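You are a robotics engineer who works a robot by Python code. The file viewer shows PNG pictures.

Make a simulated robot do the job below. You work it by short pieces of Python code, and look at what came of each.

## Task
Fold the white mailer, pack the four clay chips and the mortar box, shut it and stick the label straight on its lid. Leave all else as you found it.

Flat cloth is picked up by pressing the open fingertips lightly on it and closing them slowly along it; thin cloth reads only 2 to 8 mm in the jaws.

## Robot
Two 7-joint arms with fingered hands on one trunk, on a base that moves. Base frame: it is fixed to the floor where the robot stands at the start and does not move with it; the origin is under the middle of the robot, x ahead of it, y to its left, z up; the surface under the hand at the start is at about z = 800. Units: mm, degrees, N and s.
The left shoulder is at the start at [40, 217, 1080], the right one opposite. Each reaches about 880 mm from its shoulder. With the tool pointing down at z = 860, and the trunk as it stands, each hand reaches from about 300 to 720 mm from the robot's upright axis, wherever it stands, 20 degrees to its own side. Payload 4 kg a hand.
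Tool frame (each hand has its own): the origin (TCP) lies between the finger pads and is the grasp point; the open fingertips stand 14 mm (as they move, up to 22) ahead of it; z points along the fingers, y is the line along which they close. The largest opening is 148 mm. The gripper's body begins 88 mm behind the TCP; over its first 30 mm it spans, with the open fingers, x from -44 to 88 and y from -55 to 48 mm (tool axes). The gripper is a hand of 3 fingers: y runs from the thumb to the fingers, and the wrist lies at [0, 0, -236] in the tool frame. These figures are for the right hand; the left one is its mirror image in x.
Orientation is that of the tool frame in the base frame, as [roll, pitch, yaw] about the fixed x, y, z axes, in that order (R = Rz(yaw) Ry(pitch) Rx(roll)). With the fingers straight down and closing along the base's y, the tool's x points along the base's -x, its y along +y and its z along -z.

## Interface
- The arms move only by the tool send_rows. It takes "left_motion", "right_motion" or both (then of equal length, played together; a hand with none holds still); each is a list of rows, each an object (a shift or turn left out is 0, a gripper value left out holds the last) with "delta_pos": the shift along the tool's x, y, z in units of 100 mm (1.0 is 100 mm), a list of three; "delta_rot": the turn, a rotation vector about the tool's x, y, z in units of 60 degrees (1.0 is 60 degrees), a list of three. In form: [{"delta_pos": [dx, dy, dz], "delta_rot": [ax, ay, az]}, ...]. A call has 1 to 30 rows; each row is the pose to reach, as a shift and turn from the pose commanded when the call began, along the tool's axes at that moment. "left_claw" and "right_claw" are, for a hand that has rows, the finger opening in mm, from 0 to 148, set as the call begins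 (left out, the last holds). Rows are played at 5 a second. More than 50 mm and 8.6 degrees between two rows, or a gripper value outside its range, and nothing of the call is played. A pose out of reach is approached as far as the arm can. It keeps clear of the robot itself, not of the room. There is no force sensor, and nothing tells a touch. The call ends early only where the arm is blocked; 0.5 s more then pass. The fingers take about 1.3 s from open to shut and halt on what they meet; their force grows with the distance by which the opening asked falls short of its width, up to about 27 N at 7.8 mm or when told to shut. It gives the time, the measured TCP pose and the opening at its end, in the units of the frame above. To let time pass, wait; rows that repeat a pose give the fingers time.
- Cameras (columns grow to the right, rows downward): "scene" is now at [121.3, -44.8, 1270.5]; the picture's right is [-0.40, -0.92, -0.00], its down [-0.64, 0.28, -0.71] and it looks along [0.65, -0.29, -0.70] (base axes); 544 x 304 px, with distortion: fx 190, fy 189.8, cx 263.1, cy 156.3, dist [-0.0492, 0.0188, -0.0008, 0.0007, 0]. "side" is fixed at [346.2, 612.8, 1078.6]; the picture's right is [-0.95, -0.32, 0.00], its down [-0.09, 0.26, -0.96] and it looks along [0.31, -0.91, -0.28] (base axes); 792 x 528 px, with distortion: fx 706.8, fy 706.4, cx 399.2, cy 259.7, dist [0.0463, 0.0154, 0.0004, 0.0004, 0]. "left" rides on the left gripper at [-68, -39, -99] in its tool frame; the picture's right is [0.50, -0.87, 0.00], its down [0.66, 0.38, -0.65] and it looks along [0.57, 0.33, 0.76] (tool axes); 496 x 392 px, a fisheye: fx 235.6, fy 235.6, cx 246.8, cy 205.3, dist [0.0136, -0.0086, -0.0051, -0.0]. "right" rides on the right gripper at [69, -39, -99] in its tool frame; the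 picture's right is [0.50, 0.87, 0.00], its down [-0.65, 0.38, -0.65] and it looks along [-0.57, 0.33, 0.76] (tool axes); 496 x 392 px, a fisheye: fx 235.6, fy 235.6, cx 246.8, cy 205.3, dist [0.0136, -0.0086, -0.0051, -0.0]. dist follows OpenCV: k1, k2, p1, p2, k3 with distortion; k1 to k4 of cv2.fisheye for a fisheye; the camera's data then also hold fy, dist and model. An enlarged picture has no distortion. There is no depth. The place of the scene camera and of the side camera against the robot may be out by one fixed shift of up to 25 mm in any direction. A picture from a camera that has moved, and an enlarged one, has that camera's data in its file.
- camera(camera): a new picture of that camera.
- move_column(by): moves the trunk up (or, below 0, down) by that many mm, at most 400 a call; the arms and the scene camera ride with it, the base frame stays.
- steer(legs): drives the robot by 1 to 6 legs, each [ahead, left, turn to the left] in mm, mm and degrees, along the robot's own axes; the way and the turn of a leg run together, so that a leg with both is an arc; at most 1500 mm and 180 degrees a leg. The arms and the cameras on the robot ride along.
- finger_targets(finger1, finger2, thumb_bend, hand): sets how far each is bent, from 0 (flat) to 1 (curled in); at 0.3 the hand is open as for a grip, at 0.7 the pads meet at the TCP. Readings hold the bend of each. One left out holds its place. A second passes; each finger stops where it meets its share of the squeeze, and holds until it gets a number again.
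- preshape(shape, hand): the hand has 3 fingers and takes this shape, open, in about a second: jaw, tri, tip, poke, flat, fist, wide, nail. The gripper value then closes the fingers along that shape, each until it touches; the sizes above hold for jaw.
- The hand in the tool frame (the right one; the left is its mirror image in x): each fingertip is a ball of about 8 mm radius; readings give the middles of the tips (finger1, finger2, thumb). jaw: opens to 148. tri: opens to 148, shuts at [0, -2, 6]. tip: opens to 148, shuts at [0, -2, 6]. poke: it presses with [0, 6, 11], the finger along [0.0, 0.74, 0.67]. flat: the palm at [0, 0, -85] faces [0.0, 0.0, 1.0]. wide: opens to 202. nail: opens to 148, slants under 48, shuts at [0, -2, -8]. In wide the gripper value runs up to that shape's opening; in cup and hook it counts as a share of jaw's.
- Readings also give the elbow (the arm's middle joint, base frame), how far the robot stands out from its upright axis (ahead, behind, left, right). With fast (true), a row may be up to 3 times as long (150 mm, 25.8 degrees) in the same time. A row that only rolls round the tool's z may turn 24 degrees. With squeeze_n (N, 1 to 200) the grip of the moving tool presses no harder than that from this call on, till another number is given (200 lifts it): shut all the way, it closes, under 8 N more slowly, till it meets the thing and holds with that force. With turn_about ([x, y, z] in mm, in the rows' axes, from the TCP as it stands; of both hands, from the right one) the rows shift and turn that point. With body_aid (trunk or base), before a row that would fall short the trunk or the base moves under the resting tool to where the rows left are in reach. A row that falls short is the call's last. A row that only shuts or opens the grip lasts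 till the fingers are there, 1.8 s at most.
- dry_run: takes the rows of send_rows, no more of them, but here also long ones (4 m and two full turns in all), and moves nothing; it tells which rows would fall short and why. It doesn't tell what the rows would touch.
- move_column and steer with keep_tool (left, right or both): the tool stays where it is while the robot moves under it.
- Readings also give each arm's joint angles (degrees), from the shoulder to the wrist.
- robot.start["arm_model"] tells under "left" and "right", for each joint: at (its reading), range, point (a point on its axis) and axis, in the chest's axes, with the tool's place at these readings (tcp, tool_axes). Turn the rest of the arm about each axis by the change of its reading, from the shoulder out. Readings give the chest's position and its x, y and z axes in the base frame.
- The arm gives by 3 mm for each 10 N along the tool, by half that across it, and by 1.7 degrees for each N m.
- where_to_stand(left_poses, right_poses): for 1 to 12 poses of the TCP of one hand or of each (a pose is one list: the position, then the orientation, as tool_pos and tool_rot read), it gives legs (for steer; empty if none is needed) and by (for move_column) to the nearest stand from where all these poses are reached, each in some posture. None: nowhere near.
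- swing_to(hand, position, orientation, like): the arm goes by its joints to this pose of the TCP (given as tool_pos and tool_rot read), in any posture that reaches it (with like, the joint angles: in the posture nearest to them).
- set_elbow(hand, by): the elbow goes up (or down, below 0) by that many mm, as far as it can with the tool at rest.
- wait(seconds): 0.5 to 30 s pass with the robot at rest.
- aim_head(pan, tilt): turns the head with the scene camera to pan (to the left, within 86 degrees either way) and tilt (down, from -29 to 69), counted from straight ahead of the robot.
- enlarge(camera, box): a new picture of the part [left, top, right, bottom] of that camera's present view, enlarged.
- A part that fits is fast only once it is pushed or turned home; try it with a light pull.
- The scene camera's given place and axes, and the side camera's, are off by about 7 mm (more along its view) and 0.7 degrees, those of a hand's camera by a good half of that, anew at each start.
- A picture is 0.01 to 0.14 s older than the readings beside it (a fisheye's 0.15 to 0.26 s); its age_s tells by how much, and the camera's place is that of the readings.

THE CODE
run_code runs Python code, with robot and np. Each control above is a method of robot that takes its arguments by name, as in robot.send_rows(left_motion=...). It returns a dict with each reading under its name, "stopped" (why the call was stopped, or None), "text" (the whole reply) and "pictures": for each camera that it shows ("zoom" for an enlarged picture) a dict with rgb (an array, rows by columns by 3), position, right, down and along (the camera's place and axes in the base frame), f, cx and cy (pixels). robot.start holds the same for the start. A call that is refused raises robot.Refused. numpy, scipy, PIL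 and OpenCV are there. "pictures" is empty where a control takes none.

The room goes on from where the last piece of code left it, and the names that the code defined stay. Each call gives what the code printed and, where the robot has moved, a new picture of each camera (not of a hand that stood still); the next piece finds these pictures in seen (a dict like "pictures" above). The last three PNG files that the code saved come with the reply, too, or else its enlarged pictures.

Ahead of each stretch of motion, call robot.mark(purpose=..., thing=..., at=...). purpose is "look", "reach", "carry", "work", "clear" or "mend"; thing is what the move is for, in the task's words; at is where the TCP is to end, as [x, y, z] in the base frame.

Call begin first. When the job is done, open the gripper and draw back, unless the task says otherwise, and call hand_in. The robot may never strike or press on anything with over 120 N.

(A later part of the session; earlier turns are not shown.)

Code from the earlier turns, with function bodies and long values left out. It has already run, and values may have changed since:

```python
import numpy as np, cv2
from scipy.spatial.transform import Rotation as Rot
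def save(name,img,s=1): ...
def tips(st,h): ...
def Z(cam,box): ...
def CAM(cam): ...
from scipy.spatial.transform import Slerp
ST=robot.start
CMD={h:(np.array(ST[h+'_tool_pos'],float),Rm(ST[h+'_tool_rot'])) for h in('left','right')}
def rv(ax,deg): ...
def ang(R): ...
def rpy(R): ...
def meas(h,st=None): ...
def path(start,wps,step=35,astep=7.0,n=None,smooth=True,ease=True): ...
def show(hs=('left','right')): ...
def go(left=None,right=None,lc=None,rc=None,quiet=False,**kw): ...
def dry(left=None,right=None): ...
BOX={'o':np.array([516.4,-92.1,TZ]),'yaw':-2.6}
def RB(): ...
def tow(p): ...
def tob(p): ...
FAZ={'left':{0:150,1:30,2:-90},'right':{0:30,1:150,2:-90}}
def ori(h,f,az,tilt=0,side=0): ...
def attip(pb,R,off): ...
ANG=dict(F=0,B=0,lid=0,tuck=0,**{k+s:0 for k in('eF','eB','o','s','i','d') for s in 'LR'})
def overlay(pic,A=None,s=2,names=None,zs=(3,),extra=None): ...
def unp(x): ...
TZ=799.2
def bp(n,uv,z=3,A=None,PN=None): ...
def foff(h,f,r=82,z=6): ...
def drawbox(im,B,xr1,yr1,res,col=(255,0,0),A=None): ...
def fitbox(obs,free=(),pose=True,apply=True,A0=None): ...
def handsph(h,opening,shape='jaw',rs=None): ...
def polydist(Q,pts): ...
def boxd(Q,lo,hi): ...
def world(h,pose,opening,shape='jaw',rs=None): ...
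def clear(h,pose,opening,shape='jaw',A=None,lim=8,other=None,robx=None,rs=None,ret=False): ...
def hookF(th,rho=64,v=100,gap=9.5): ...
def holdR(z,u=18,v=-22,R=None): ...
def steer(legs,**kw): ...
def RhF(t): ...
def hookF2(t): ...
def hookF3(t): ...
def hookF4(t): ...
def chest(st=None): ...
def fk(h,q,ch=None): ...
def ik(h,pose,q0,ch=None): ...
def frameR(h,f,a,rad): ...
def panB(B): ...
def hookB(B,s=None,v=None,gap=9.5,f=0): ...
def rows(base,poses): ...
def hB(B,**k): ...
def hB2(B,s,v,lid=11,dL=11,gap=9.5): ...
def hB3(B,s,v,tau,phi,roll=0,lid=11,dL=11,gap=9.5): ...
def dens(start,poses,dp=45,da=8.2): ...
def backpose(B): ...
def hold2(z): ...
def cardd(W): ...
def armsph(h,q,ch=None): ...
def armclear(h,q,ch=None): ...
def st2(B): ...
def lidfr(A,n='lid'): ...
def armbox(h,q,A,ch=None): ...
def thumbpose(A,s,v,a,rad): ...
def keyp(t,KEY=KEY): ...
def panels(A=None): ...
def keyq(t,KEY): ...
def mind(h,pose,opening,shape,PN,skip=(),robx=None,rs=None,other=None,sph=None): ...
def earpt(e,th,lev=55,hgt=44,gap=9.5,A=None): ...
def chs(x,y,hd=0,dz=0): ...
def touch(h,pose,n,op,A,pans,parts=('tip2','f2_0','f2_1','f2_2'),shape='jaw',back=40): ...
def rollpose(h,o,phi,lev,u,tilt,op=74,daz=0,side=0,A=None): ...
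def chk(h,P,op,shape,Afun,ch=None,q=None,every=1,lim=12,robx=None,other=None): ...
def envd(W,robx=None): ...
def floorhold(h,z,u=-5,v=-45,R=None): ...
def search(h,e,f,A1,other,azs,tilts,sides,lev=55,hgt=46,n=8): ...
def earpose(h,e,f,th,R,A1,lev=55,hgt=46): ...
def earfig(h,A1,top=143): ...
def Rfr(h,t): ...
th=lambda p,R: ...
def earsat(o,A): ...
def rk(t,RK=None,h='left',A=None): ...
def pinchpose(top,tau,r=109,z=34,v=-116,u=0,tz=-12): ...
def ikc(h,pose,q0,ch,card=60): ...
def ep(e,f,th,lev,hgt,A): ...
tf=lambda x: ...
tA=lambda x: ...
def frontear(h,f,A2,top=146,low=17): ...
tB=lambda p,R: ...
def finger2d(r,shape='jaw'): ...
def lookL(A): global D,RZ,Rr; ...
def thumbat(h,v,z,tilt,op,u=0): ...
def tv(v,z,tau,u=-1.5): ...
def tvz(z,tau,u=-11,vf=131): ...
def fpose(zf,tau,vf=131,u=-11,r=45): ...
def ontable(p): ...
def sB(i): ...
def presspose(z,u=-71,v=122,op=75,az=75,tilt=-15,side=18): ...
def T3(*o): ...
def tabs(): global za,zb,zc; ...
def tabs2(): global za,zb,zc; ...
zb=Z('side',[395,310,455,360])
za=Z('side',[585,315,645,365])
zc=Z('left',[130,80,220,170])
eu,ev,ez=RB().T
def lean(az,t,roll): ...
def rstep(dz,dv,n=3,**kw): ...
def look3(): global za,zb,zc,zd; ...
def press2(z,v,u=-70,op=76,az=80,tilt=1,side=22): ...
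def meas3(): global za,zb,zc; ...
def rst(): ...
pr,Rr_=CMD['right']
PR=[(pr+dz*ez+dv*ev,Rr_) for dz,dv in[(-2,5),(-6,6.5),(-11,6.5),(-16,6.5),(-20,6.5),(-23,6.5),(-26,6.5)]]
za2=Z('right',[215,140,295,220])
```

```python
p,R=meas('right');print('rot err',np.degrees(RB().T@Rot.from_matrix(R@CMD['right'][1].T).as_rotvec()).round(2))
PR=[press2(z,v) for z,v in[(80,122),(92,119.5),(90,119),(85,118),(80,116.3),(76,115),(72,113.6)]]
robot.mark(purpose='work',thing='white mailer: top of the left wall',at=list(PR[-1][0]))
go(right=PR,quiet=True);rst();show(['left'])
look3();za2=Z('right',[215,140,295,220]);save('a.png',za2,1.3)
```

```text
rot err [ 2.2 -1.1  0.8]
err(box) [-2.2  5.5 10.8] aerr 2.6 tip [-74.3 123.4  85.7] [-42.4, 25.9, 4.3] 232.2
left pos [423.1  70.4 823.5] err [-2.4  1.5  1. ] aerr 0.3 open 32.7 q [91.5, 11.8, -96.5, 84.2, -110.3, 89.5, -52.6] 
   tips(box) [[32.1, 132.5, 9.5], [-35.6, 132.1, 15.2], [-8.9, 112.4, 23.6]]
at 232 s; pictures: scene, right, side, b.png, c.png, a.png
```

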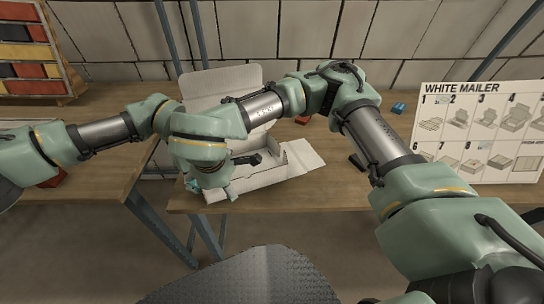

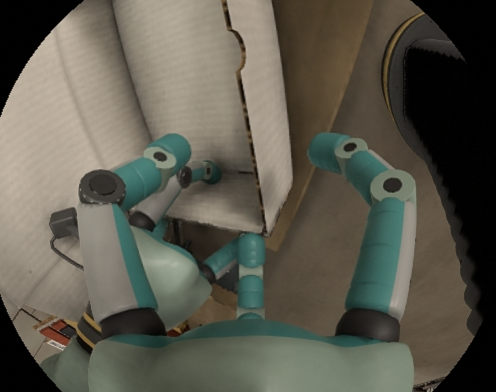

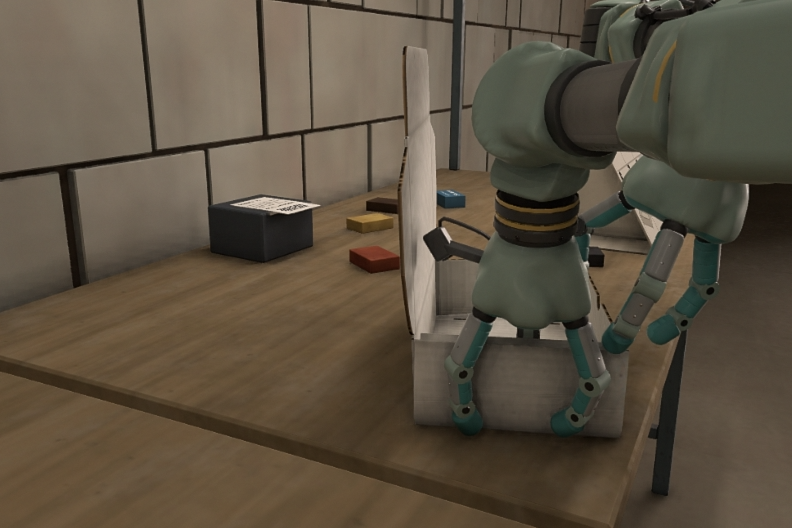

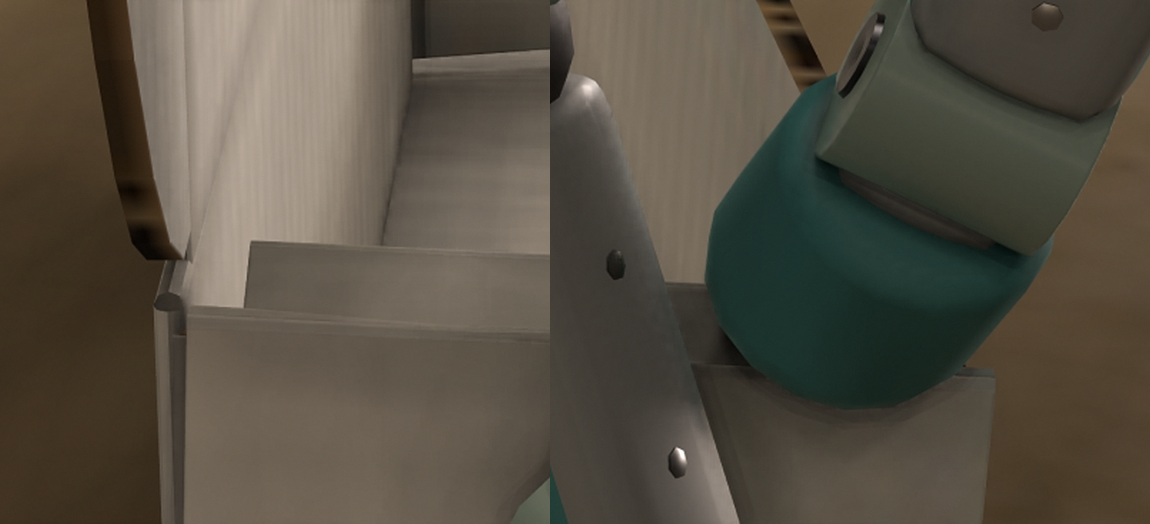

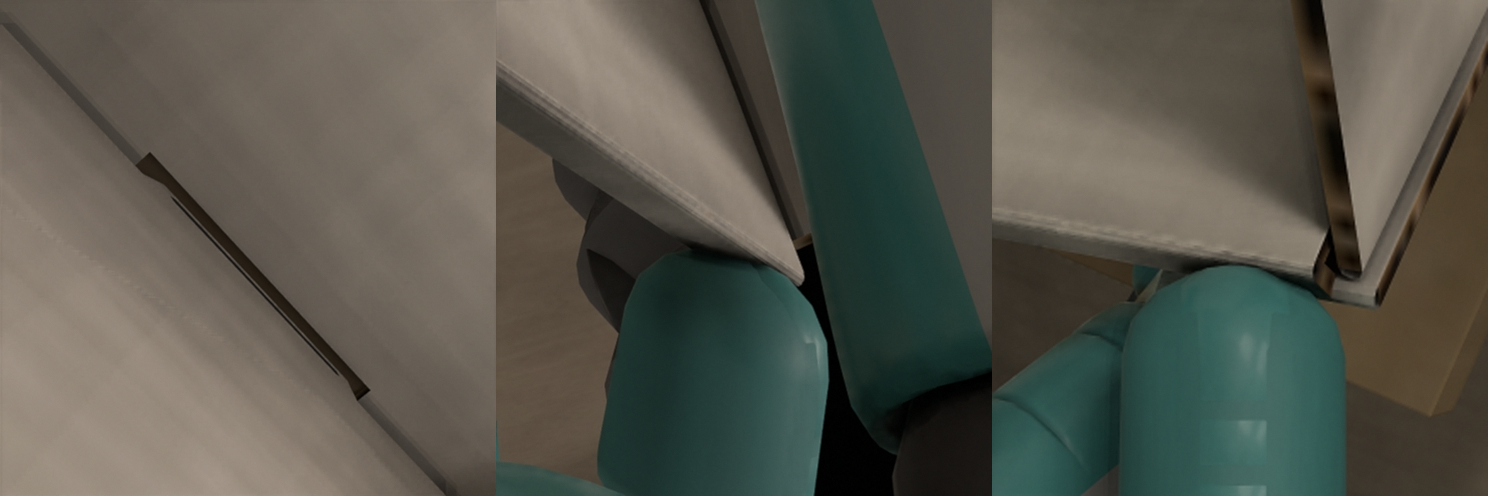

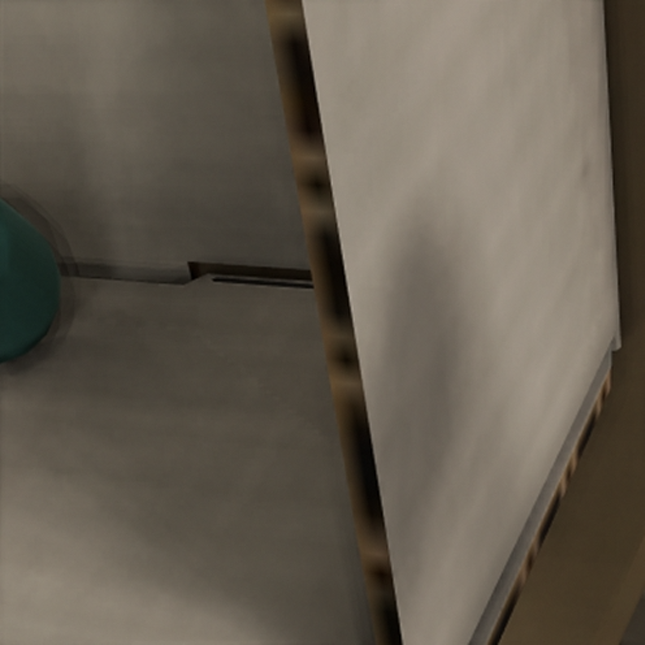

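```python
j=np.array(finger2d(8));print(j,[round(np.degrees(np.arctan2(j[k][0]-j[k+1][0],j[k+1][1]-j[k][1]))) for k in range(3)])
D=Z('side',[380,200,680,460]);Rr=CAM('right');L=CAM('left')
c=tow([-80.3,122.4,0]);BOX['yaw']=9.0;BOX['o']=c-RB()@np.array([-78.8,119.0,0]);eu,ev,ez=RB().T;PN=panels(ANG)
save('b.png',overlay(D,ANG,s=1.5,names=['oL','sL','F','B','eBR','eFR','base','dL']),1);save('a.png',overlay(L,ANG,s=1.5))
sph=handsph('right',0);C,r,nm=sph;nm_=np.array(nm)
def leftt(dt,dz=0):
    p,R=CMD['left'];c=tow([-8,121,18]);G=rv(eu,-dt);return (c+G@(p-c)+dz*ez,G@R)
print('left lean',RB().T@-leftt(18)[1][:,2])
def across(az,t,u,z=87,f=0,along=9,v=119):
    R=ori('right',f,az,t);a=np.radians(FAZ['right'][f]);e=np.array([np.cos(a),np.sin(a),0]);d=(j[2]-j[3])/np.linalg.norm(j[2]-j[3]);c=j[3]+along*d
    return attip([u,v,z],R,e*c[0]+[0,0,c[1]])
res=[]
for dt in[0,10,20]:
  lw=world('left',leftt(dt),0,rs=[47,34,3])
  for az in [215,225,235,245,255,270]:
    for t in [32,37,42]:
      for u in[-72,-66,-60]:
        ps=across(az,t,u,84);W=ps[0]+C@ps[1].T
        dh=(np.linalg.norm(W[:,None]-lw[0],axis=2)-lw[1]-r[:,None]).min()
        m=mind('right',ps,0,'jaw',{k:PN[k] for k in['F','lid','B','dL','eFR']},sph=sph)
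        res.append((dt,round(min(dh-5,m[0]),1),round(dh,1),m,az,t,u))
for dt in[0,10,20]:
  for x in sorted([y for y in res if y[0]==dt],key=lambda x:-x[1])[:6]:
    q,e=ik('right',across(*x[4:7]),ST['right_joint angles'],chest());print(x,q.round(),round(e,1))
```

```text
[[ 36.5 -89. ]
 [ 41.  -38.2]
 [ 24.6  -9. ]
 [  8.    6. ]] [-5, 29, 48]
left lean [0.  0.5 0.9]
(0, np.float64(-10.5), np.float64(-5.5), (-0.5, 'F', 'f0_2'), 215, 42, -72) [  87.   29.  -88.  136. -164.  100.  109.] 0.0
(0, np.float64(-12.8), np.float64(-7.8), (0.6, 'F', 'f0_2'), 215, 37, -72) [  85.   27.  -84.  132. -159.  104.  103.] 0.0
(0, np.float64(-14.4), np.float64(-9.4), (-0.6, 'F', 'f0_2'), 225, 42, -72) [  82.   33.  -82.  134. -157.   92.   96.] 0.0
(0, np.float64(-14.6), np.float64(-9.6), (0.3, 'F', 'f0_2'), 215, 42, -66) [  85.   29.  -87.  134. -164.  100.  106.] 0.0
(0, np.float64(-15.7), np.float64(-10.7), (1.3, 'F', 'f0_2'), 215, 32, -72) [  86.   26.  -83.  128. -152.  105.   99.] 0.0
(0, np.float64(-16.7), np.float64(-11.7), (1.4, 'F', 'f0_2'), 215, 37, -66) [  85.   28.  -84.  131. -158.  103.  102.] 0.0
(10, np.float64(-0.1), np.float64(4.9), (0.6, 'F', 'f0_2'), 215, 37, -72) [  85.   27.  -84.  132. -159.  104.  103.] 0.0
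(10, -0.5, np.float64(5.7), (-0.5, 'F', 'f0_2'), 215, 42, -72) [  87.   29.  -88.  136. -164.  100.  109.] 0.0
(10, np.float64(-1.4), np.float64(3.6), (0.3, 'F', 'f0_2'), 215, 42, -66) [  85.   29.  -87.  134. -164.  100.  106.] 0.0
(10, np.float64(-1.5), np.float64(3.5), (1.3, 'F', 'f0_2'), 215, 32, -72) [  86.   26.  -83.  128. -152.  105.   99.] 0.0
(10, np.float64(-2.7), np.float64(2.3), (-0.6, 'F', 'f0_2'), 225, 42, -72) [  82.   33.  -82.  134. -157.   92.   96.] 0.0
(10, np.float64(-3.0), np.float64(2.0), (1.4, 'F', 'f0_2'), 215, 37, -66) [  85.   28.  -84.  131. -158.  103.  102.] 0.0
(20, 3.5, np.float64(9.1), (3.5, 'F', 'f0_1'), 225, 42, -60) [  81.   33.  -82.  132. -156.   90.   95.] 0.0
(20, 3.1, np.float64(8.5), (3.1, 'F', 'f0_2'), 225, 32, -66) [  85.   29.  -81.  126. -146.   97.   89.] 0.0
(20, np.float64(2.7), np.float64(7.7), (5.3, 'F', 'f0_1'), 225, 37, -60) [  83.   31.  -81.  129. -151.   93.   91.] 0.0
(20, 2.0, np.float64(10.2), (2.0, 'F', 'f0_2'), 225, 37, -66) [  83.   31.  -81.  130. -151.   94.   92.] 0.0
(20, 2.0, np.float64(8.1), (2.0, 'F', 'f0_2'), 235, 42, -66) [  80.   36.  -79.  131. -147.   82.   85.] 0.0
(20, np.float64(1.9), np.float64(6.9), (2.5, 'F', 'f0_2'), 215, 32, -66) [  86.   26.  -83.  127. -152.  104.   98.] 0.0
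at 232 s; pictures: b.png, a.png
```

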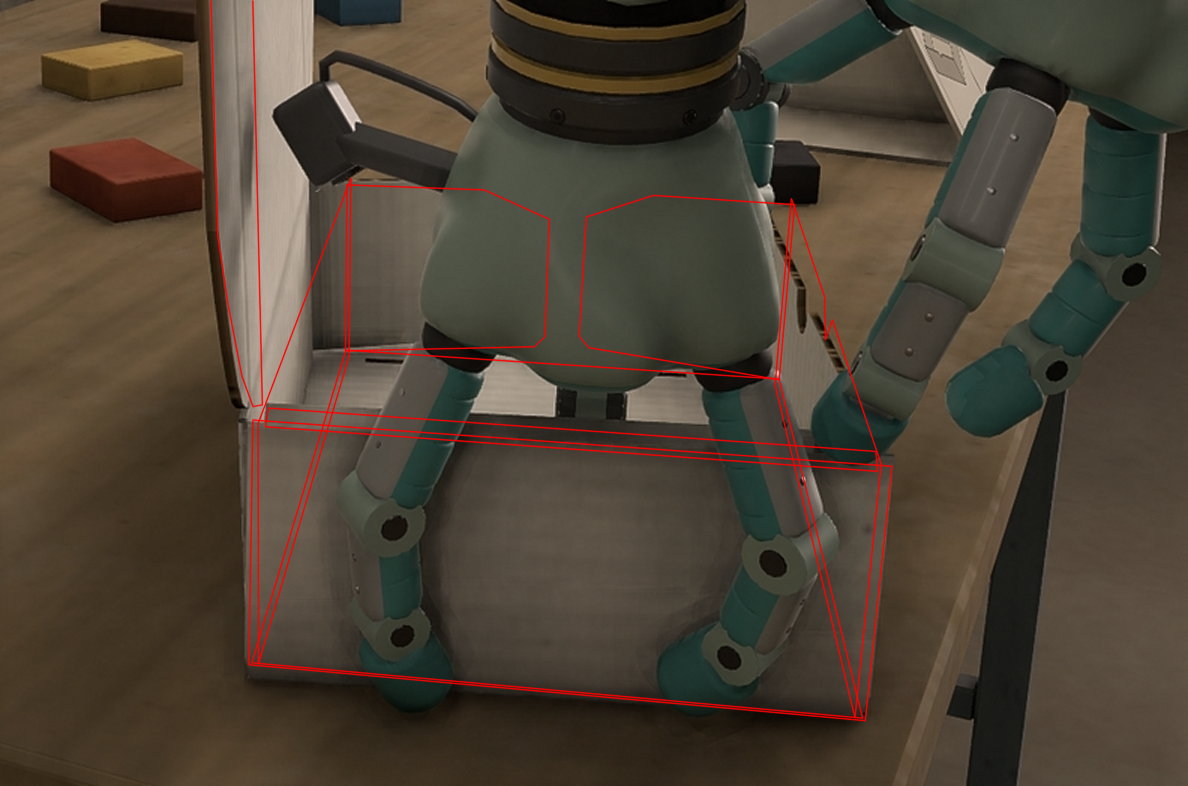

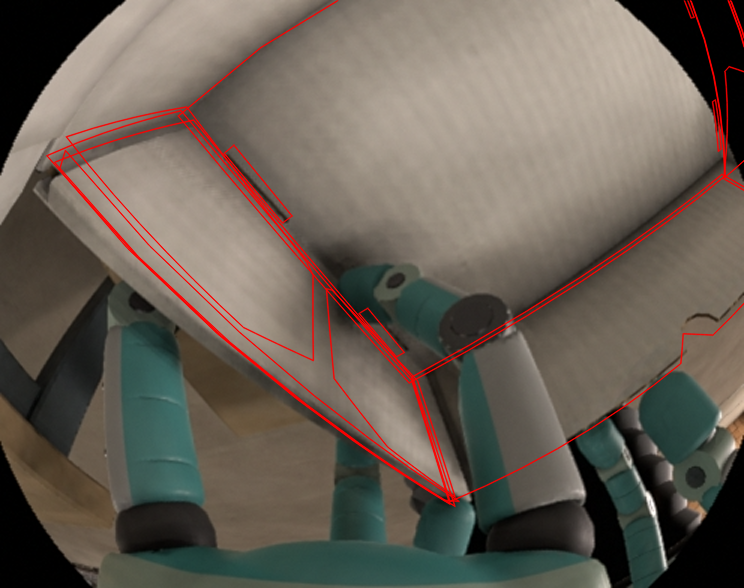

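```python
def give(R,rt,F,Lc=130):
    """shift of a point rt (tool frame) under force F (base) on it"""
    z=R[:,2];r=R@(np.array(rt,float)+[0,0,Lc]);th=np.cross(r,F)/1000*np.radians(1.7)
    return 0.3*(F@z)*z+0.15*(F-(F@z)*z)+np.cross(th,r)
def wrench(h,rt):
    p,R=meas(h);pc,Rc=CMD[h];d=(p+R@rt)-(pc+Rc@rt);Cm=np.array([give(Rc,rt,e) for e in np.eye(3)]).T
    return (RB().T@np.linalg.solve(Cm,d)).round(1)
print('force now',wrench('right',foff('right',1,48)))
BOX['yaw']=11.0;BOX['o']=c-RB()@np.array([-78.8,119.0,0]);eu,ev,ez=RB().T;PN=panels(ANG)
lw=world('left',meas('left'),0,rs=[47,34,3]);ch=chest()
for tilt,side in[(10,22),(16,20),(16,26),(22,22)]:
    ps=press2(84,121,u=-68,tilt=tilt,side=side,az=85);q,e=ik('right',ps,ST['right_joint angles'],ch)
    Wl,rl=armsph('left',ST['left_joint angles'],ch);Wr,rr=armsph('right',q,ch);W,r,nm=world('right',ps,76)
    A_=np.vstack([Wr,W]);ra=np.r_[rr,r]
    F=50*(np.sin(np.radians(20))*ev+np.cos(np.radians(20))*ez)
    print(tilt,side,q.round(),round(e,1),'arms',round((np.linalg.norm(Wl[:,None]-A_,axis=2)-rl[:,None]-ra).min()),clear('right',ps,76,lim=16,other=lw[:2]).split('iL:')[-1],(RB().T@give(ps[1],foff('right',1,46),F)).round(1))
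print(tob(tips(ST,'right'))[1])
```

```text
force now [-13.4  -0.9  35.7]
10 22 [  99.   15.  -94.  119. -144.  127.   98.] 0.0 arms 35 f1_2=3.3 hand:f1_2=12.9 hand:tip1=14.9 [ 7.1 17.4 19.1]
16 20 [ 101.   11.  -97.  113. -141.  130.   95.] 0.0 arms 28 f1_2=3.2 hand:f1_2=11.7 hand:tip1=14.9 [ 7.1 15.6 17.1]
16 26 [ 102.   10.  -99.  117. -146.  131.  100.] 0.0 arms 37 f1_2=3 hand:f1_2=12.3 hand:tip1=14.9 [ 8.6 15.4 18.7]
22 22 [ 104.    7. -100.  110. -141.  134.   95.] 0.0 arms 24 f1_2=3 hand:f1_2=10.8 hand:f1_1=13.9 [ 7.9 13.4 16.4]
[-72.8 120.   85.7]
at 232 s; pictures: none, as the robot has not moved
```

```python
rt=foff('right',1,46);ball=tow([-70,120.3,85])
R0_=CMD['right'][1];R1_=ori('right',1,85,16,23);sl=Slerp([0,1],Rot.from_matrix([R0_,R1_]))
def fpush(s,Fv,Fz,Fu=-4):
    R=sl(s).as_matrix();return (ball-R@rt-give(R,rt,Fu*eu+Fv*ev+Fz*ez),R)
PR=[fpush(*a) for a in[(0.3,3,30),(0.65,5,28),(1,8,30),(1,12,38),(1,16,44),(1,19,48),(1,22,50)]]
print([tob(p+R@rt).round(1).tolist() for p,R in PR])
robot.mark(purpose='work',thing='white mailer: top of the left wall',at=list(PR[-1][0]))
go(right=PR,quiet=True);rst();print(wrench('right',rt));show(['left'])
look3();za2=Z('right',[215,150,295,230]);save('a.png',za2,1.3)
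```

```text
[[-72.2, 114.4, 73.5], [-71.9, 114.0, 74.8], [-72.3, 112.6, 74.5], [-73.7, 109.1, 71.4], [-74.6, 105.7, 69.0], [-75.3, 103.2, 67.4], [-75.6, 100.8, 66.5]]
err(box) [-1.  10.2 14.5] aerr 3.5 tip [-71.6 115.   86.8] [-45.7, 19.3, 4.3] 234.2
[-15.3  10.8  52.7]
left pos [424.7  68.9 824.1] err [-0.8 -0.   1.6] aerr 0.4 open 33.9 q [91.3, 11.7, -96.4, 84.0, -110.3, 89.3, -52.4] 
   tips(box) [[34.5, 130.5, 11.2], [-34.3, 124.0, 17.0], [-5.8, 107.2, 23.7]]
at 234 s; pictures: scene, right, side, b.png, c.png, a.png
```

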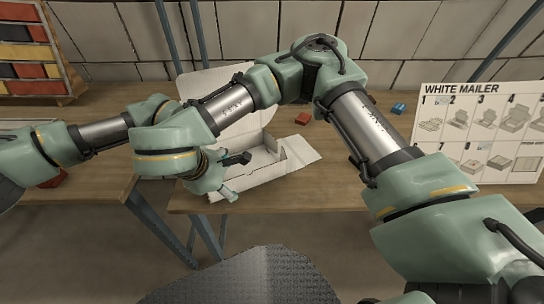

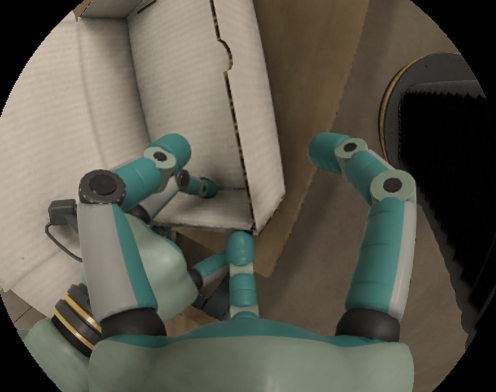

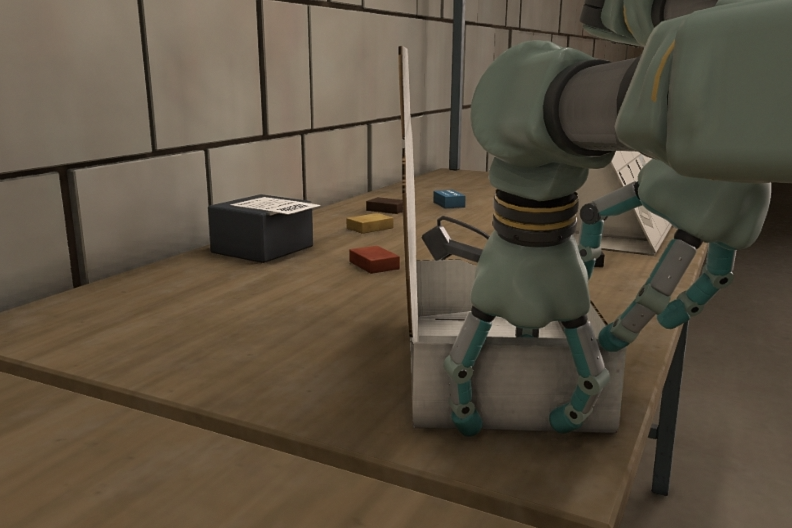

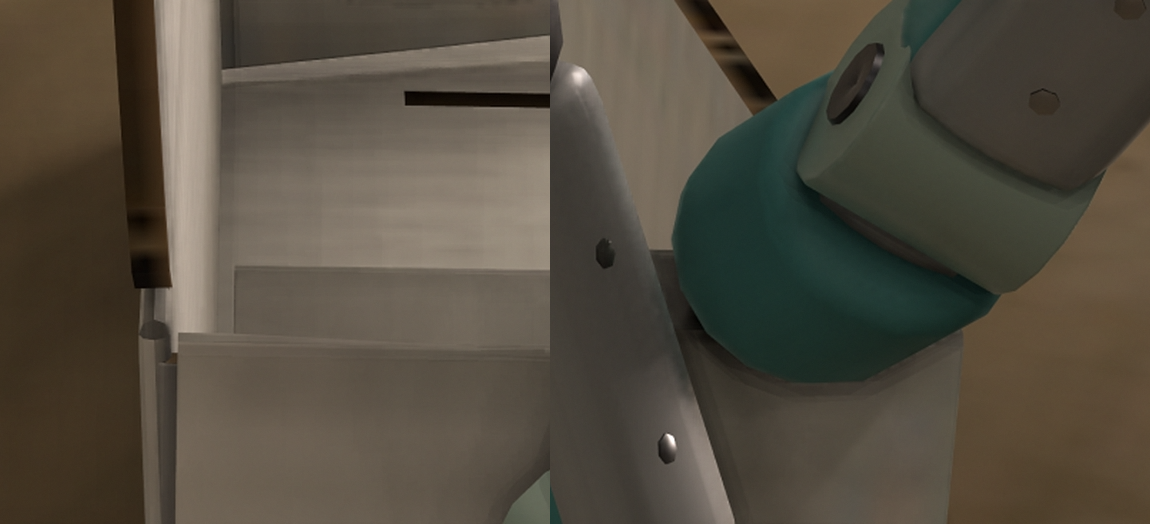

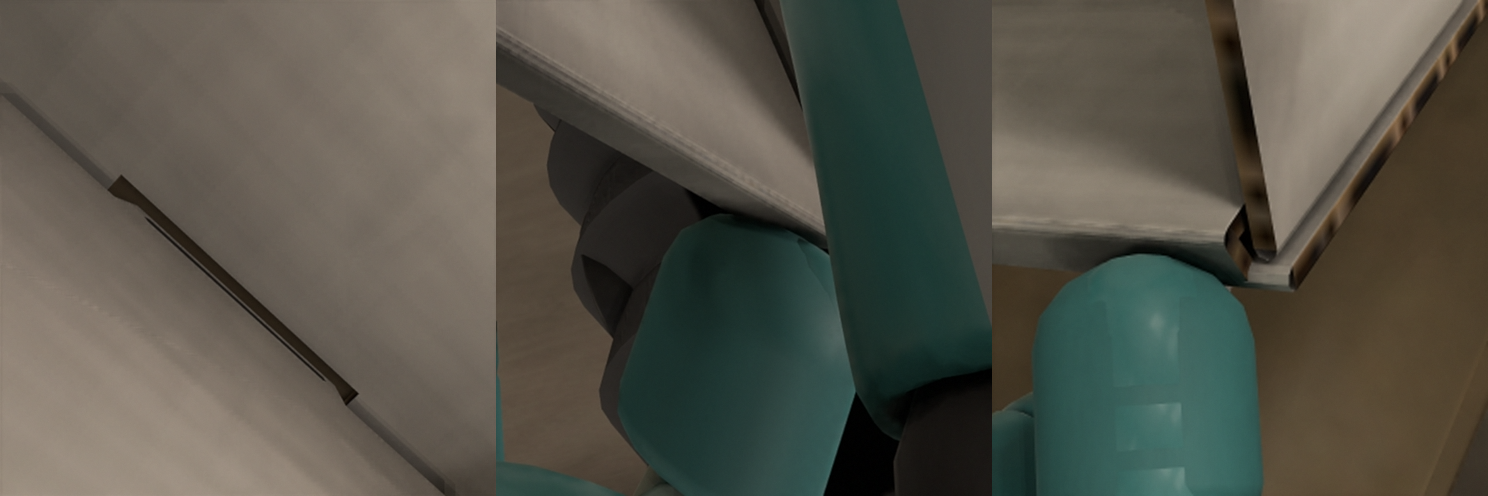

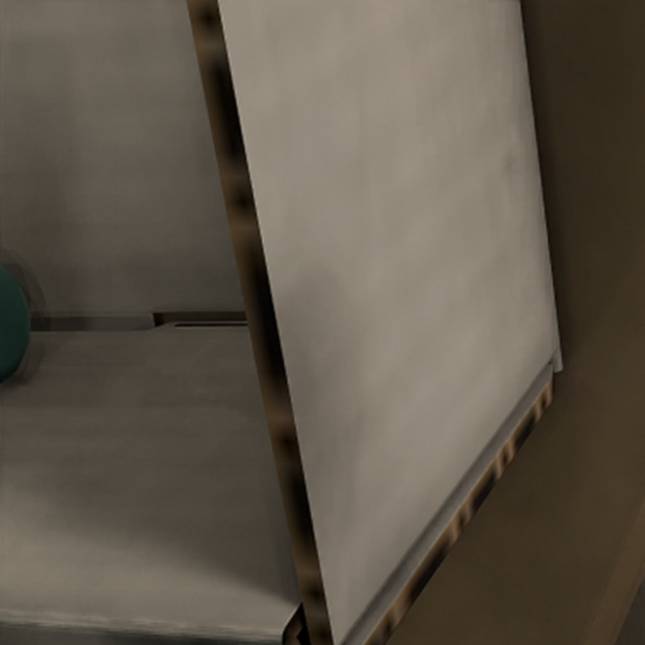

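```python
D=Z('side',[380,200,680,460]);Rr=CAM('right');L=CAM('left')
save('b.png',D,1.5);save('a.png',L,2);save('c.png',Rr,2)
BOXs=dict(BOX)
BOX.update(o=np.array([450,-40,TZ]),yaw=8.0);BOX['o']=tow([-3,0,0]);eu,ev,ez=RB().T;PN=panels({**ANG,'sL':90,'iL':90,'oL':90})
print('left tips',tob(tips(ST,'left')).round())
sph=handsph('right',0);C,r,nm=sph;nm_=np.array(nm)
def leftpose(tau,yc,u=-6,z=22):
    R=ori('left',2,-90,-tau);return attip([u,121.3,z],R,[0,yc,5])
LW={'now':world('left',leftpose(10,10.5),0,rs=[47,38,3]),'claw10':world('left',leftpose(10,-3.7),14),'claw20':world('left',leftpose(20,-3.7),14)}
rng=np.random.default_rng(1);out={k:[] for k in LW};j=np.array(finger2d(8))
for it in range(6000):
    az=rng.uniform(150,275);t=rng.uniform(25,75);f=0;da=rng.uniform(-70,70);u=rng.uniform(-72,-45)
    e_=np.array([np.cos(np.radians(az)),np.sin(np.radians(az)),0]);R=RB()@rv(np.cross([0,0,1],e_),t)@RB().T@ori('right',f,az+da)
    a=np.radians(FAZ['right'][f]);e=np.array([np.cos(a),np.sin(a),0]);p3=e*j[3][0]+[0,0,j[3][1]];p2=e*j[2][0]+[0,0,j[2][1]]
    d=RB().T@R@(p3-p2);d/=np.linalg.norm(d)
    if abs(d[1])<0.55: continue
    sv=np.degrees(np.arctan(-d[2]/d[1]))
    if not 0<sv<9: continue
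    ps=attip([u,118.5,84.5],R,p3+(p2-p3)*0.42);W=ps[0]+C@R.T
    mf=mind('right',ps,0,'jaw',{k:PN[k] for k in['F','lid','B','dL']},sph=sph)
    mo=mind('right',ps,0,'jaw',{k:PN[k] for k in['sL','oL','iL']},sph=sph,skip=[(p,x) for p in['sL','oL','iL'] for x in['tip0','f0_2']])
    if mf[0]<0.5 or mo[0]<0: continue
    for k,lw in LW.items():
        M=np.linalg.norm(W[:,None]-lw[0],axis=2)-lw[1]-r[:,None];i=np.unravel_index(M.argmin(),M.shape)
        out[k].append((round(M.min(),1),nm[i[0]],lw[2][i[1]],round(az),round(t),round(da),round(u),round(sv),round(d[1],2),mf,mo[0]))
for k in out:
    print(k)
    for x in sorted(out[k],key=lambda x:-x[0])[:7]: print('  ',x)
BOX.update(BOXs);eu,ev,ez=RB().T
```

```text
left tips [[ 32. 136.  11.]
 [-36. 126.  17.]
 [ -7. 111.  24.]]
now
   (np.float64(13.0), 'tip0', 'f1_0', 264, 58, 64, -69, 6, np.float64(0.81), (2.7, 'F', 'tip1'), 1.3)
   (np.float64(12.3), 'f2_1', 'palm', 266, 50, 52, -69, 6, np.float64(0.85), (3.1, 'F', 'tip0'), 3.1)
   (np.float64(11.9), 'tip0', 'f1_0', 255, 53, 61, -70, 8, np.float64(0.89), (3.1, 'F', 'tip0'), 2.0)
   (np.float64(11.1), 'f0_2', 'f1_0', 157, 64, -57, -71, 5, np.float64(-0.88), (1.6, 'F', 'f2_2'), 4.5)
   (np.float64(9.7), 'f2_1', 'palm', 264, 45, 51, -68, 9, np.float64(0.87), (3.5, 'F', 'tip0'), 2.7)
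   (np.float64(9.6), 'tip2', 'f1_0', 255, 48, 55, -67, 9, np.float64(0.91), (4.0, 'F', 'tip1'), 2.2)
   (np.float64(9.5), 'f0_2', 'f1_0', 155, 62, -57, -69, 2, np.float64(-0.9), (1.5, 'F', 'f2_2'), 5.5)
claw10
   (np.float64(22.0), 'f2_2', 'palm', 264, 58, 64, -69, 6, np.float64(0.81), (2.7, 'F', 'tip1'), 1.3)
   (np.float64(18.9), 'f2_2', 'palm', 238, 66, 68, -68, 1, np.float64(0.98), (3.6, 'F', 'f1_2'), 1.4)
   (np.float64(17.8), 'f2_2', 'palm', 255, 53, 61, -70, 8, np.float64(0.89), (3.1, 'F', 'tip0'), 2.0)
   (np.float64(17.0), 'f2_2', 'palm', 240, 58, 67, -68, 7, np.float64(0.96), (3.4, 'F', 'f1_2'), 1.4)
   (np.float64(16.6), 'f1_2', 'palm', 157, 64, -57, -71, 5, np.float64(-0.88), (1.6, 'F', 'f2_2'), 4.5)
   (np.float64(15.2), 'f1_2', 'palm', 155, 62, -57, -69, 2, np.float64(-0.9), (1.5, 'F', 'f2_2'), 5.5)
   (np.float64(14.2), 'f2_1', 'palm', 266, 50, 52, -69, 6, np.float64(0.85), (3.1, 'F', 'tip0'), 3.1)
claw20
   (np.float64(27.9), 'f1_2', 'palm', 157, 64, -57, -71, 5, np.float64(-0.88), (1.6, 'F', 'f2_2'), 4.5)
   (np.float64(27.2), 'f1_2', 'palm', 155, 62, -57, -69, 2, np.float64(-0.9), (1.5, 'F', 'f2_2'), 5.5)
   (np.float64(26.8), 'f2_2', 'palm', 264, 58, 64, -69, 6, np.float64(0.81), (2.7, 'F', 'tip1'), 1.3)
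   (np.float64(26.4), 'f1_2', 'palm', 159, 63, -58, -68, 3, np.float64(-0.87), (0.5, 'F', 'f2_2'), 4.8)
   (np.float64(25.4), 'f1_1', 'palm', 153, 58, -55, -68, 0, np.float64(-0.9), (2.3, 'F', 'f2_2'), 6.1)
   (np.float64(23.7), 'f1_1', 'palm', 153, 61, -59, -61, 0, np.float64(-0.92), (0.9, 'F', 'f2_2'), 6.2)
   (np.float64(23.6), 'f2_2', 'palm', 238, 66, 68, -68, 1, np.float64(0.98), (3.6, 'F', 'f1_2'), 1.4)
at 234 s; pictures: b.png, a.png, c.png
```

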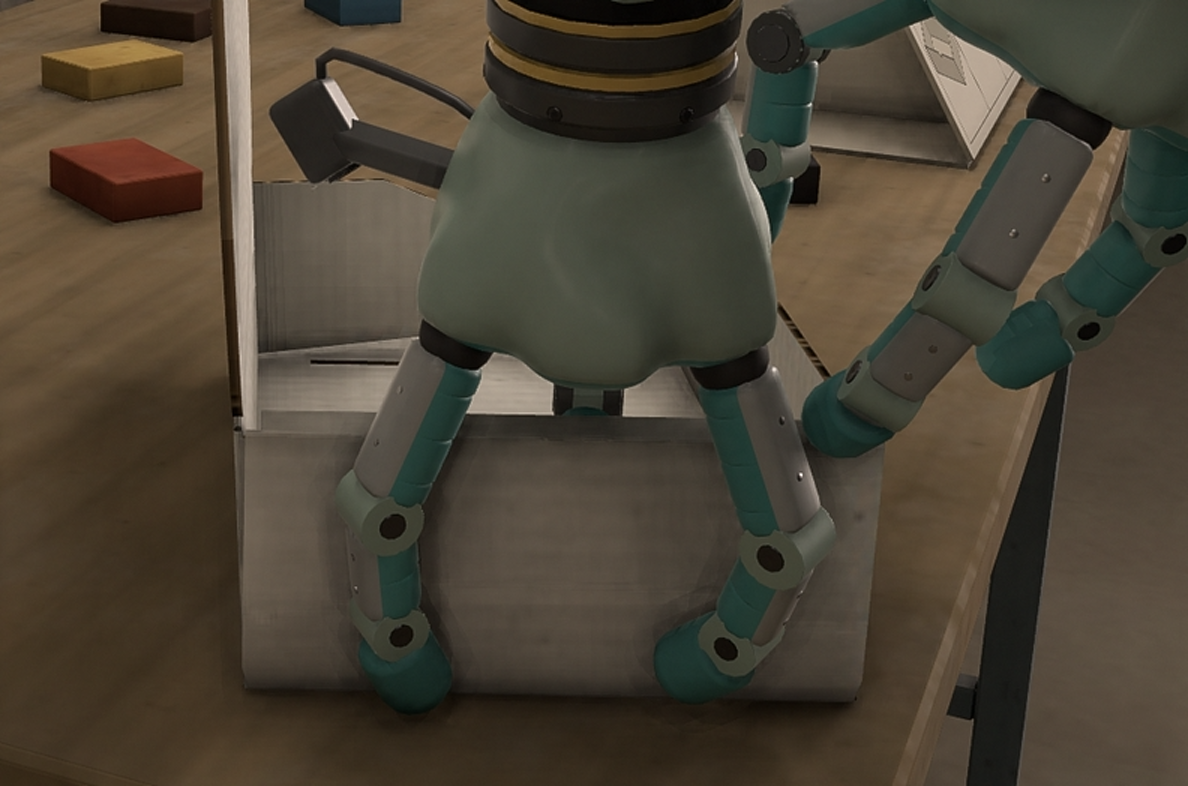

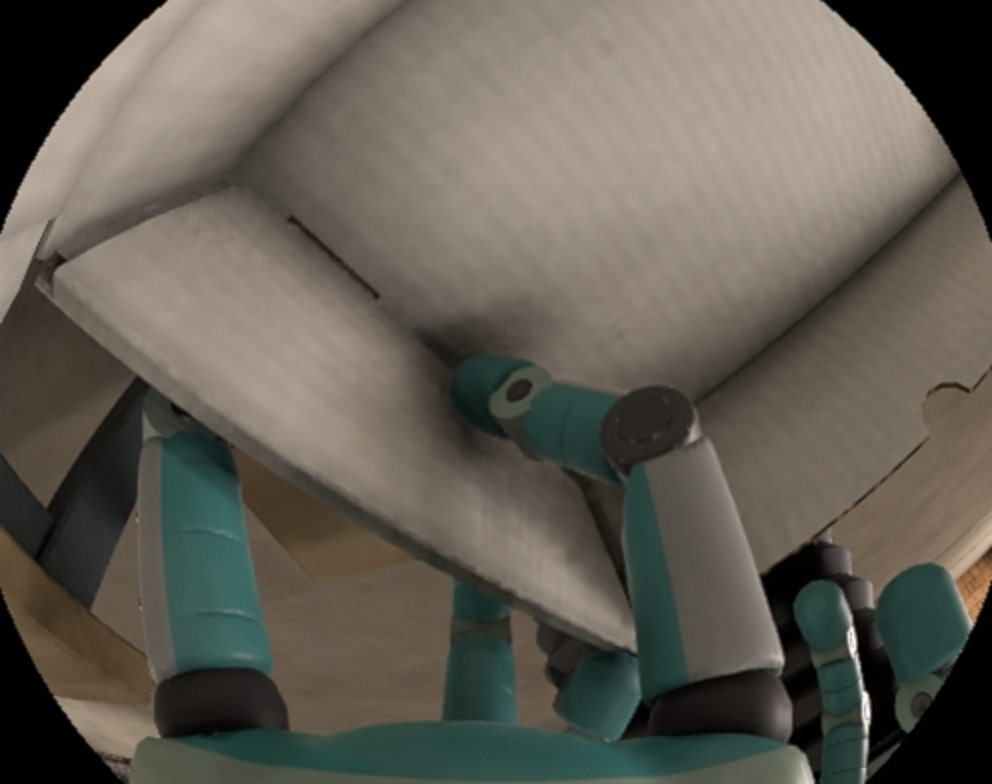

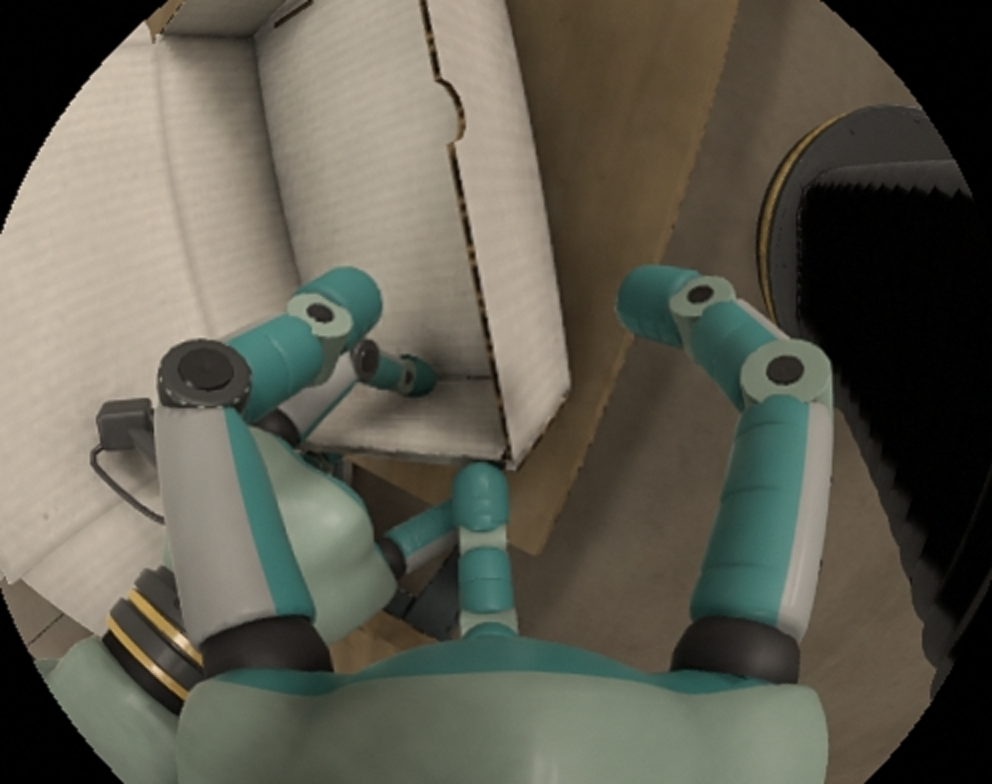

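```python
obs=[(D,1.5,(246,688),'base',(82,126),0),(D,1.5,(856,702),'base',(-82,126),0),(D,1.5,(310,361),'base',(59.5,-118),3),
(Rr,2,(570,385),'base',(-82,126),0),(Rr,2,(308,4),'base',(33,-118),3),(Rr,2,(257,36),'base',(80,-121),3),(L,2,(292,218),'base',(59.5,116.5),3),(L,2,(379,296),'base',(26,116.5),3)]
fitbox(obs);eu,ev,ez=RB().T;PN=panels(ANG)
def across2(z,u=-68,v=118.5,az=260,t=52,da=55,h='right',f=0):
    e_=np.array([np.cos(np.radians(az)),np.sin(np.radians(az)),0]);R=RB()@rv(np.cross([0,0,1],e_),t)@RB().T@ori(h,f,az+da)
    a=np.radians(FAZ[h][f]);e=np.array([np.cos(a),np.sin(a),0]);p3=e*j[3][0]+[0,0,j[3][1]];p2=e*j[2][0]+[0,0,j[2][1]]
    global rc_;rc_=p3+(p2-p3)*0.42
    return attip([u,v,z],R,rc_)
lw=world('left',meas('left'),0,rs=[47,32,3]);tg=across2(98,u=-70,v=116)
d=RB().T@tg[1]@(np.array([0.866,0.5,0])*(j[3][0]-j[2][0])+[0,0,j[3][1]-j[2][1]]);print('link',d/np.linalg.norm(d))
print(clear('right',across2(84.5),0,lim=14,other=lw[:2],A={**ANG,'sL':90,'iL':90}))
up=press2(100,112,u=-74,az=85,tilt=15,side=23)
sl=Slerp([0,1],Rot.from_matrix([up[1],tg[1]]));print(ang(up[1].T@tg[1]))
P1=[press2(z,v,u=-74,az=85,tilt=16,side=23) for z,v in[(76,108),(88,114)]]+[up]
W=[(tow([-108,55,135]),sl(0.3).as_matrix()),(tow([-95,70,128]),sl(0.7).as_matrix()),(tow([-80,100,112]),sl(0.97).as_matrix()),tg]
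P2=path(up,W,astep=7.5);q=ST['right_joint angles'];Wl,rl=armsph('left',ST['left_joint angles'],ch)
for i,ps in enumerate(P2):
    q,e=ik('right',ps,q,ch);Wr,rr=armsph('right',q,ch)
    print(i,tob(ps[0]).round(),q.round(),round(e,1),armclear('right',q,ch)['card'],round((np.linalg.norm(Wl[:,None]-Wr,axis=2)-rl[:,None]-rr).min()),armbox('right',q,ANG,ch),clear('right',ps,max(0,76-20*i),lim=18,other=lw[:2]))
dry(right=P1+P2);
```

```text
fit [464.4 -37. ] yaw 17.10 {} res mm [1.3 1.4 0.5 2.1 2.9 2.9 1.7 1.2]
link [-0.5  0.9 -0.1]
F:tip1=4.2 F:tip0=4.3 eFL:f0_2=2.3 eFL:tip0=3.3 oL:tip0=0.2 oL:f0_2=0.7 sL:f0_2=-0.4 sL:tip0=0.2 iL:f0_2=-0.3 iL:tip0=3.1
116.16438586009345
0 [-89.  67. 119.] [ 106.   18.  -98.  124. -141.  124.   94.] 0.0 273 80 (176, 'tuck') 
1 [-93.  64. 123.] [ 106.   19.  -97.  128. -142.  122.   93.] 0.0 264 93 (182, 'tuck') 
2 [-97.  62. 126.] [ 106.   21.  -97.  131. -142.  121.   92.] 0.0 254 107 (188, 'tuck') 
3 [-101.   59.  129.] [ 107.   23.  -96.  134. -143.  118.   90.] 0.0 242 121 (196, 'tuck') 
4 [-105.   57.  132.] [ 107.   26.  -96.  138. -144.  116.   88.] 0.0 228 136 (206, 'tuck') 
5 [-107.   55.  134.] [ 107.   29.  -95.  141. -145.  112.   85.] 0.0 212 149 (217, 'tuck') 
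6 [-108.   55.  135.] [ 106.   32.  -95.  143. -146.  108.   81.] 0.0 192 160 (225, 'tuck') 
7 [-107.   56.  135.] [ 104.   36.  -94.  144. -146.  102.   75.] 2.8 171 166 (233, 'tuck') 
8 [-106.   57.  134.] [ 103.   40.  -94.  144. -145.   94.   69.] 5.2 150 170 (234, 'F') 
9 [-103.   60.  133.] [ 101.   44.  -94.  144. -143.   86.   62.] 4.3 131 176 (226, 'F') 
10 [-100.   63.  131.] [  99.   48.  -93.  144. -143.   77.   56.] 0.3 116 182 (216, 'F') 
11 [-97.  67. 130.] [  97.   51.  -93.  142. -138.   69.   48.] 0.0 107 183 (204, 'F') 
12 [-95.  70. 128.] [  96.   53.  -94.  139. -133.   60.   39.] 0.0 102 183 (192, 'F') 
13 [-92.  74. 126.] [  95.   54.  -95.  136. -125.   53.   29.] 0.0 99 180 (180, 'F') 
14 [-89.  78. 123.] [  94.   55.  -95.  133. -118.   47.   18.] 0.0 97 177 (168, 'F') 
15 [-87.  83. 120.] [  93.   54.  -95.  130. -109.   44.    7.] 0.0 95 172 (156, 'F') 
16 [-84.  89. 117.] [  92.   54.  -95.  127. -102.   42.   -4.] 0.0 93 165 (146, 'F') 
17 [-82.  95. 114.] [ 90.  52. -94. 124. -96.  42. -14.] 0.0 92 158 (137, 'F') 
18 [-80. 104. 110.] [ 89.  51. -93. 122. -92.  42. -21.] 0.0 92 148 (129, 'F') hand:f2_2=16.5
19 [-81. 124. 105.] [ 88.  48. -94. 121. -92.  41. -21.] 0.0 96 131 (121, 'F') F:tip0=14.7 F:f0_2=15.3 eFL:tip0=15.7 eFL:f0_2=15.8 oL:tip0=13.5 oL:f0_2=14.2 sL:f0_2=10.1 sL:tip0=11.1 iL:f0_2=10.1 iL:tip0=11.1 hand:f2_2=16.5 hand:f0_2=17.4
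right hand would fall short: row 11, 12, 13, 14, 15 (row 11: joint 4 at its end (1 is at the shoulder); short by 2.0 mm and 4.0 degrees; another posture of the arm reaches the last pose; with body_aid the robot looks for a place from which the rows are in reach)
right fingertips at the last pose, as now bent (base frame): [[389.0, 51.0, 880.0], [303.0, 47.0, 890.0], [350.0, 91.0, 937.0]]
at 234 s; pictures: scene, side
```

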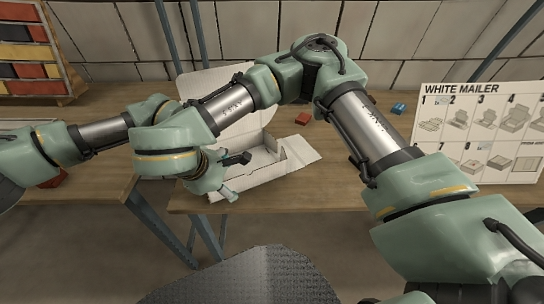

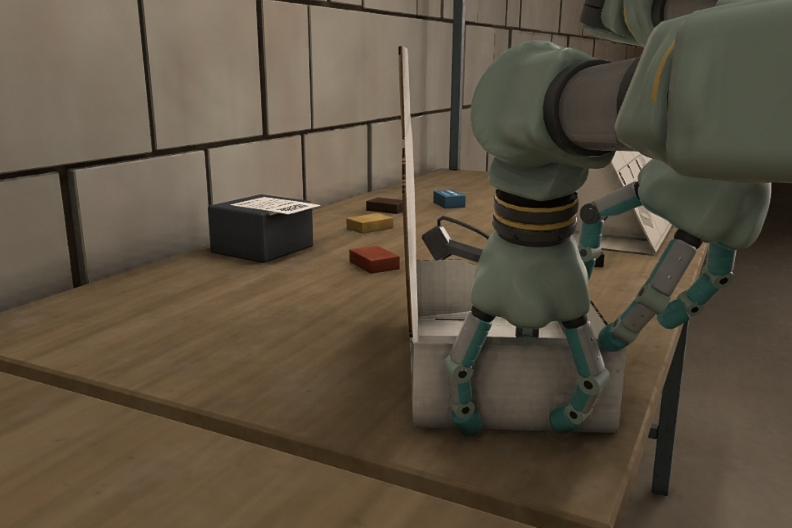

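```python
G=lambda a:rv(ev,a)
W=[(tow([-85,45,135]),G(8)@sl(0.28).as_matrix()),(tow([-68,45,130]),G(10)@sl(0.62).as_matrix()),(tow([-78,95,113]),sl(0.97).as_matrix()),tg]
P2=path(up,W,astep=7.8);q=ST['right_joint angles']
for i,ps in enumerate(P2):
    q,e=ik('right',ps,q,ch);Wr,rr=armsph('right',q,ch)
    print(i,tob(ps[0]).round(),q.round(),round(e,1),armclear('right',q,ch)['card'],round((np.linalg.norm(Wl[:,None]-Wr,axis=2)-rl[:,None]-rr).min()),armbox('right',q,ANG,ch),clear('right',ps,max(0,76-20*i),lim=18,other=lw[:2]))
dry(right=P1+P2);
```

```text
0 [-85.  65. 120.] [ 105.   18.  -97.  123. -140.  123.   93.] 0.0 269 76 (177, 'tuck') 
1 [-86.  61. 123.] [ 106.   21.  -96.  126. -140.  121.   90.] 0.0 255 84 (185, 'tuck') 
2 [-87.  56. 127.] [ 106.   23.  -96.  128. -139.  118.   87.] 0.0 240 93 (190, 'tuck') 
3 [-87.  52. 131.] [ 106.   26.  -95.  129. -139.  115.   83.] 0.0 223 103 (196, 'tuck') 
4 [-86.  48. 133.] [ 105.   30.  -93.  131. -138.  112.   78.] 0.0 205 112 (203, 'tuck') 
5 [-85.  45. 135.] [ 104.   33.  -92.  132. -136.  108.   73.] 0.0 186 121 (210, 'tuck') 
6 [-83.  45. 135.] [ 103.   37.  -91.  133. -135.  102.   67.] 0.0 166 129 (218, 'tuck') 
7 [-79.  44. 134.] [ 101.   40.  -90.  134. -134.   96.   61.] 0.0 146 138 (219, 'tuck') 
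8 [-75.  44. 133.] [  99.   44.  -88.  133. -131.   89.   54.] 0.0 128 146 (212, 'tuck') 
9 [-71.  44. 132.] [  96.   48.  -87.  132. -127.   82.   45.] 0.0 113 154 (202, 'tuck') 
10 [-68.  45. 130.] [  94.   51.  -85.  130. -122.   75.   35.] 0.0 103 160 (191, 'tuck') 
11 [-68.  47. 129.] [  91.   53.  -85.  129. -118.   69.   26.] 0.0 96 167 (186, 'tuck') 
12 [-69.  52. 127.] [  89.   54.  -84.  128. -115.   64.   18.] 0.0 91 171 (182, 'tuck') 
13 [-70.  58. 125.] [  87.   55.  -84.  127. -111.   59.    9.] 0.0 87 173 (172, 'F') 
14 [-72.  66. 122.] [  86.   55.  -83.  126. -107.   56.    1.] 0.0 84 171 (162, 'F') 
15 [-74.  74. 120.] [  84.   54.  -83.  125. -103.   53.   -6.] 0.0 82 168 (152, 'F') 
16 [-76.  83. 117.] [  83.   53.  -83.  124. -100.   51.  -13.] 0.0 81 164 (143, 'F') 
17 [-77.  92. 114.] [ 81.  52. -82. 122. -97.  50. -20.] 0.0 80 158 (135, 'F') hand:f2_2=17.7
18 [-79. 104. 110.] [ 80.  51. -82. 121. -96.  50. -23.] 0.0 81 148 (129, 'F') hand:f2_2=16.1
19 [-81. 124. 105.] [ 80.  48. -83. 121. -97.  49. -22.] 0.0 87 131 (121, 'F') F:tip0=14.7 F:f0_2=15.3 eFL:tip0=15.7 eFL:f0_2=15.8 oL:tip0=13.5 oL:f0_2=14.2 sL:f0_2=10.1 sL:tip0=11.1 iL:f0_2=10.1 iL:tip0=11.1 hand:f2_2=16.5 hand:f0_2=17.4
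every row is in reach
right fingertips at the last pose, as now bent (base frame): [[389.0, 51.0, 880.0], [303.0, 47.0, 890.0], [350.0, 91.0, 937.0]]
at 234 s; pictures: scene, side
```

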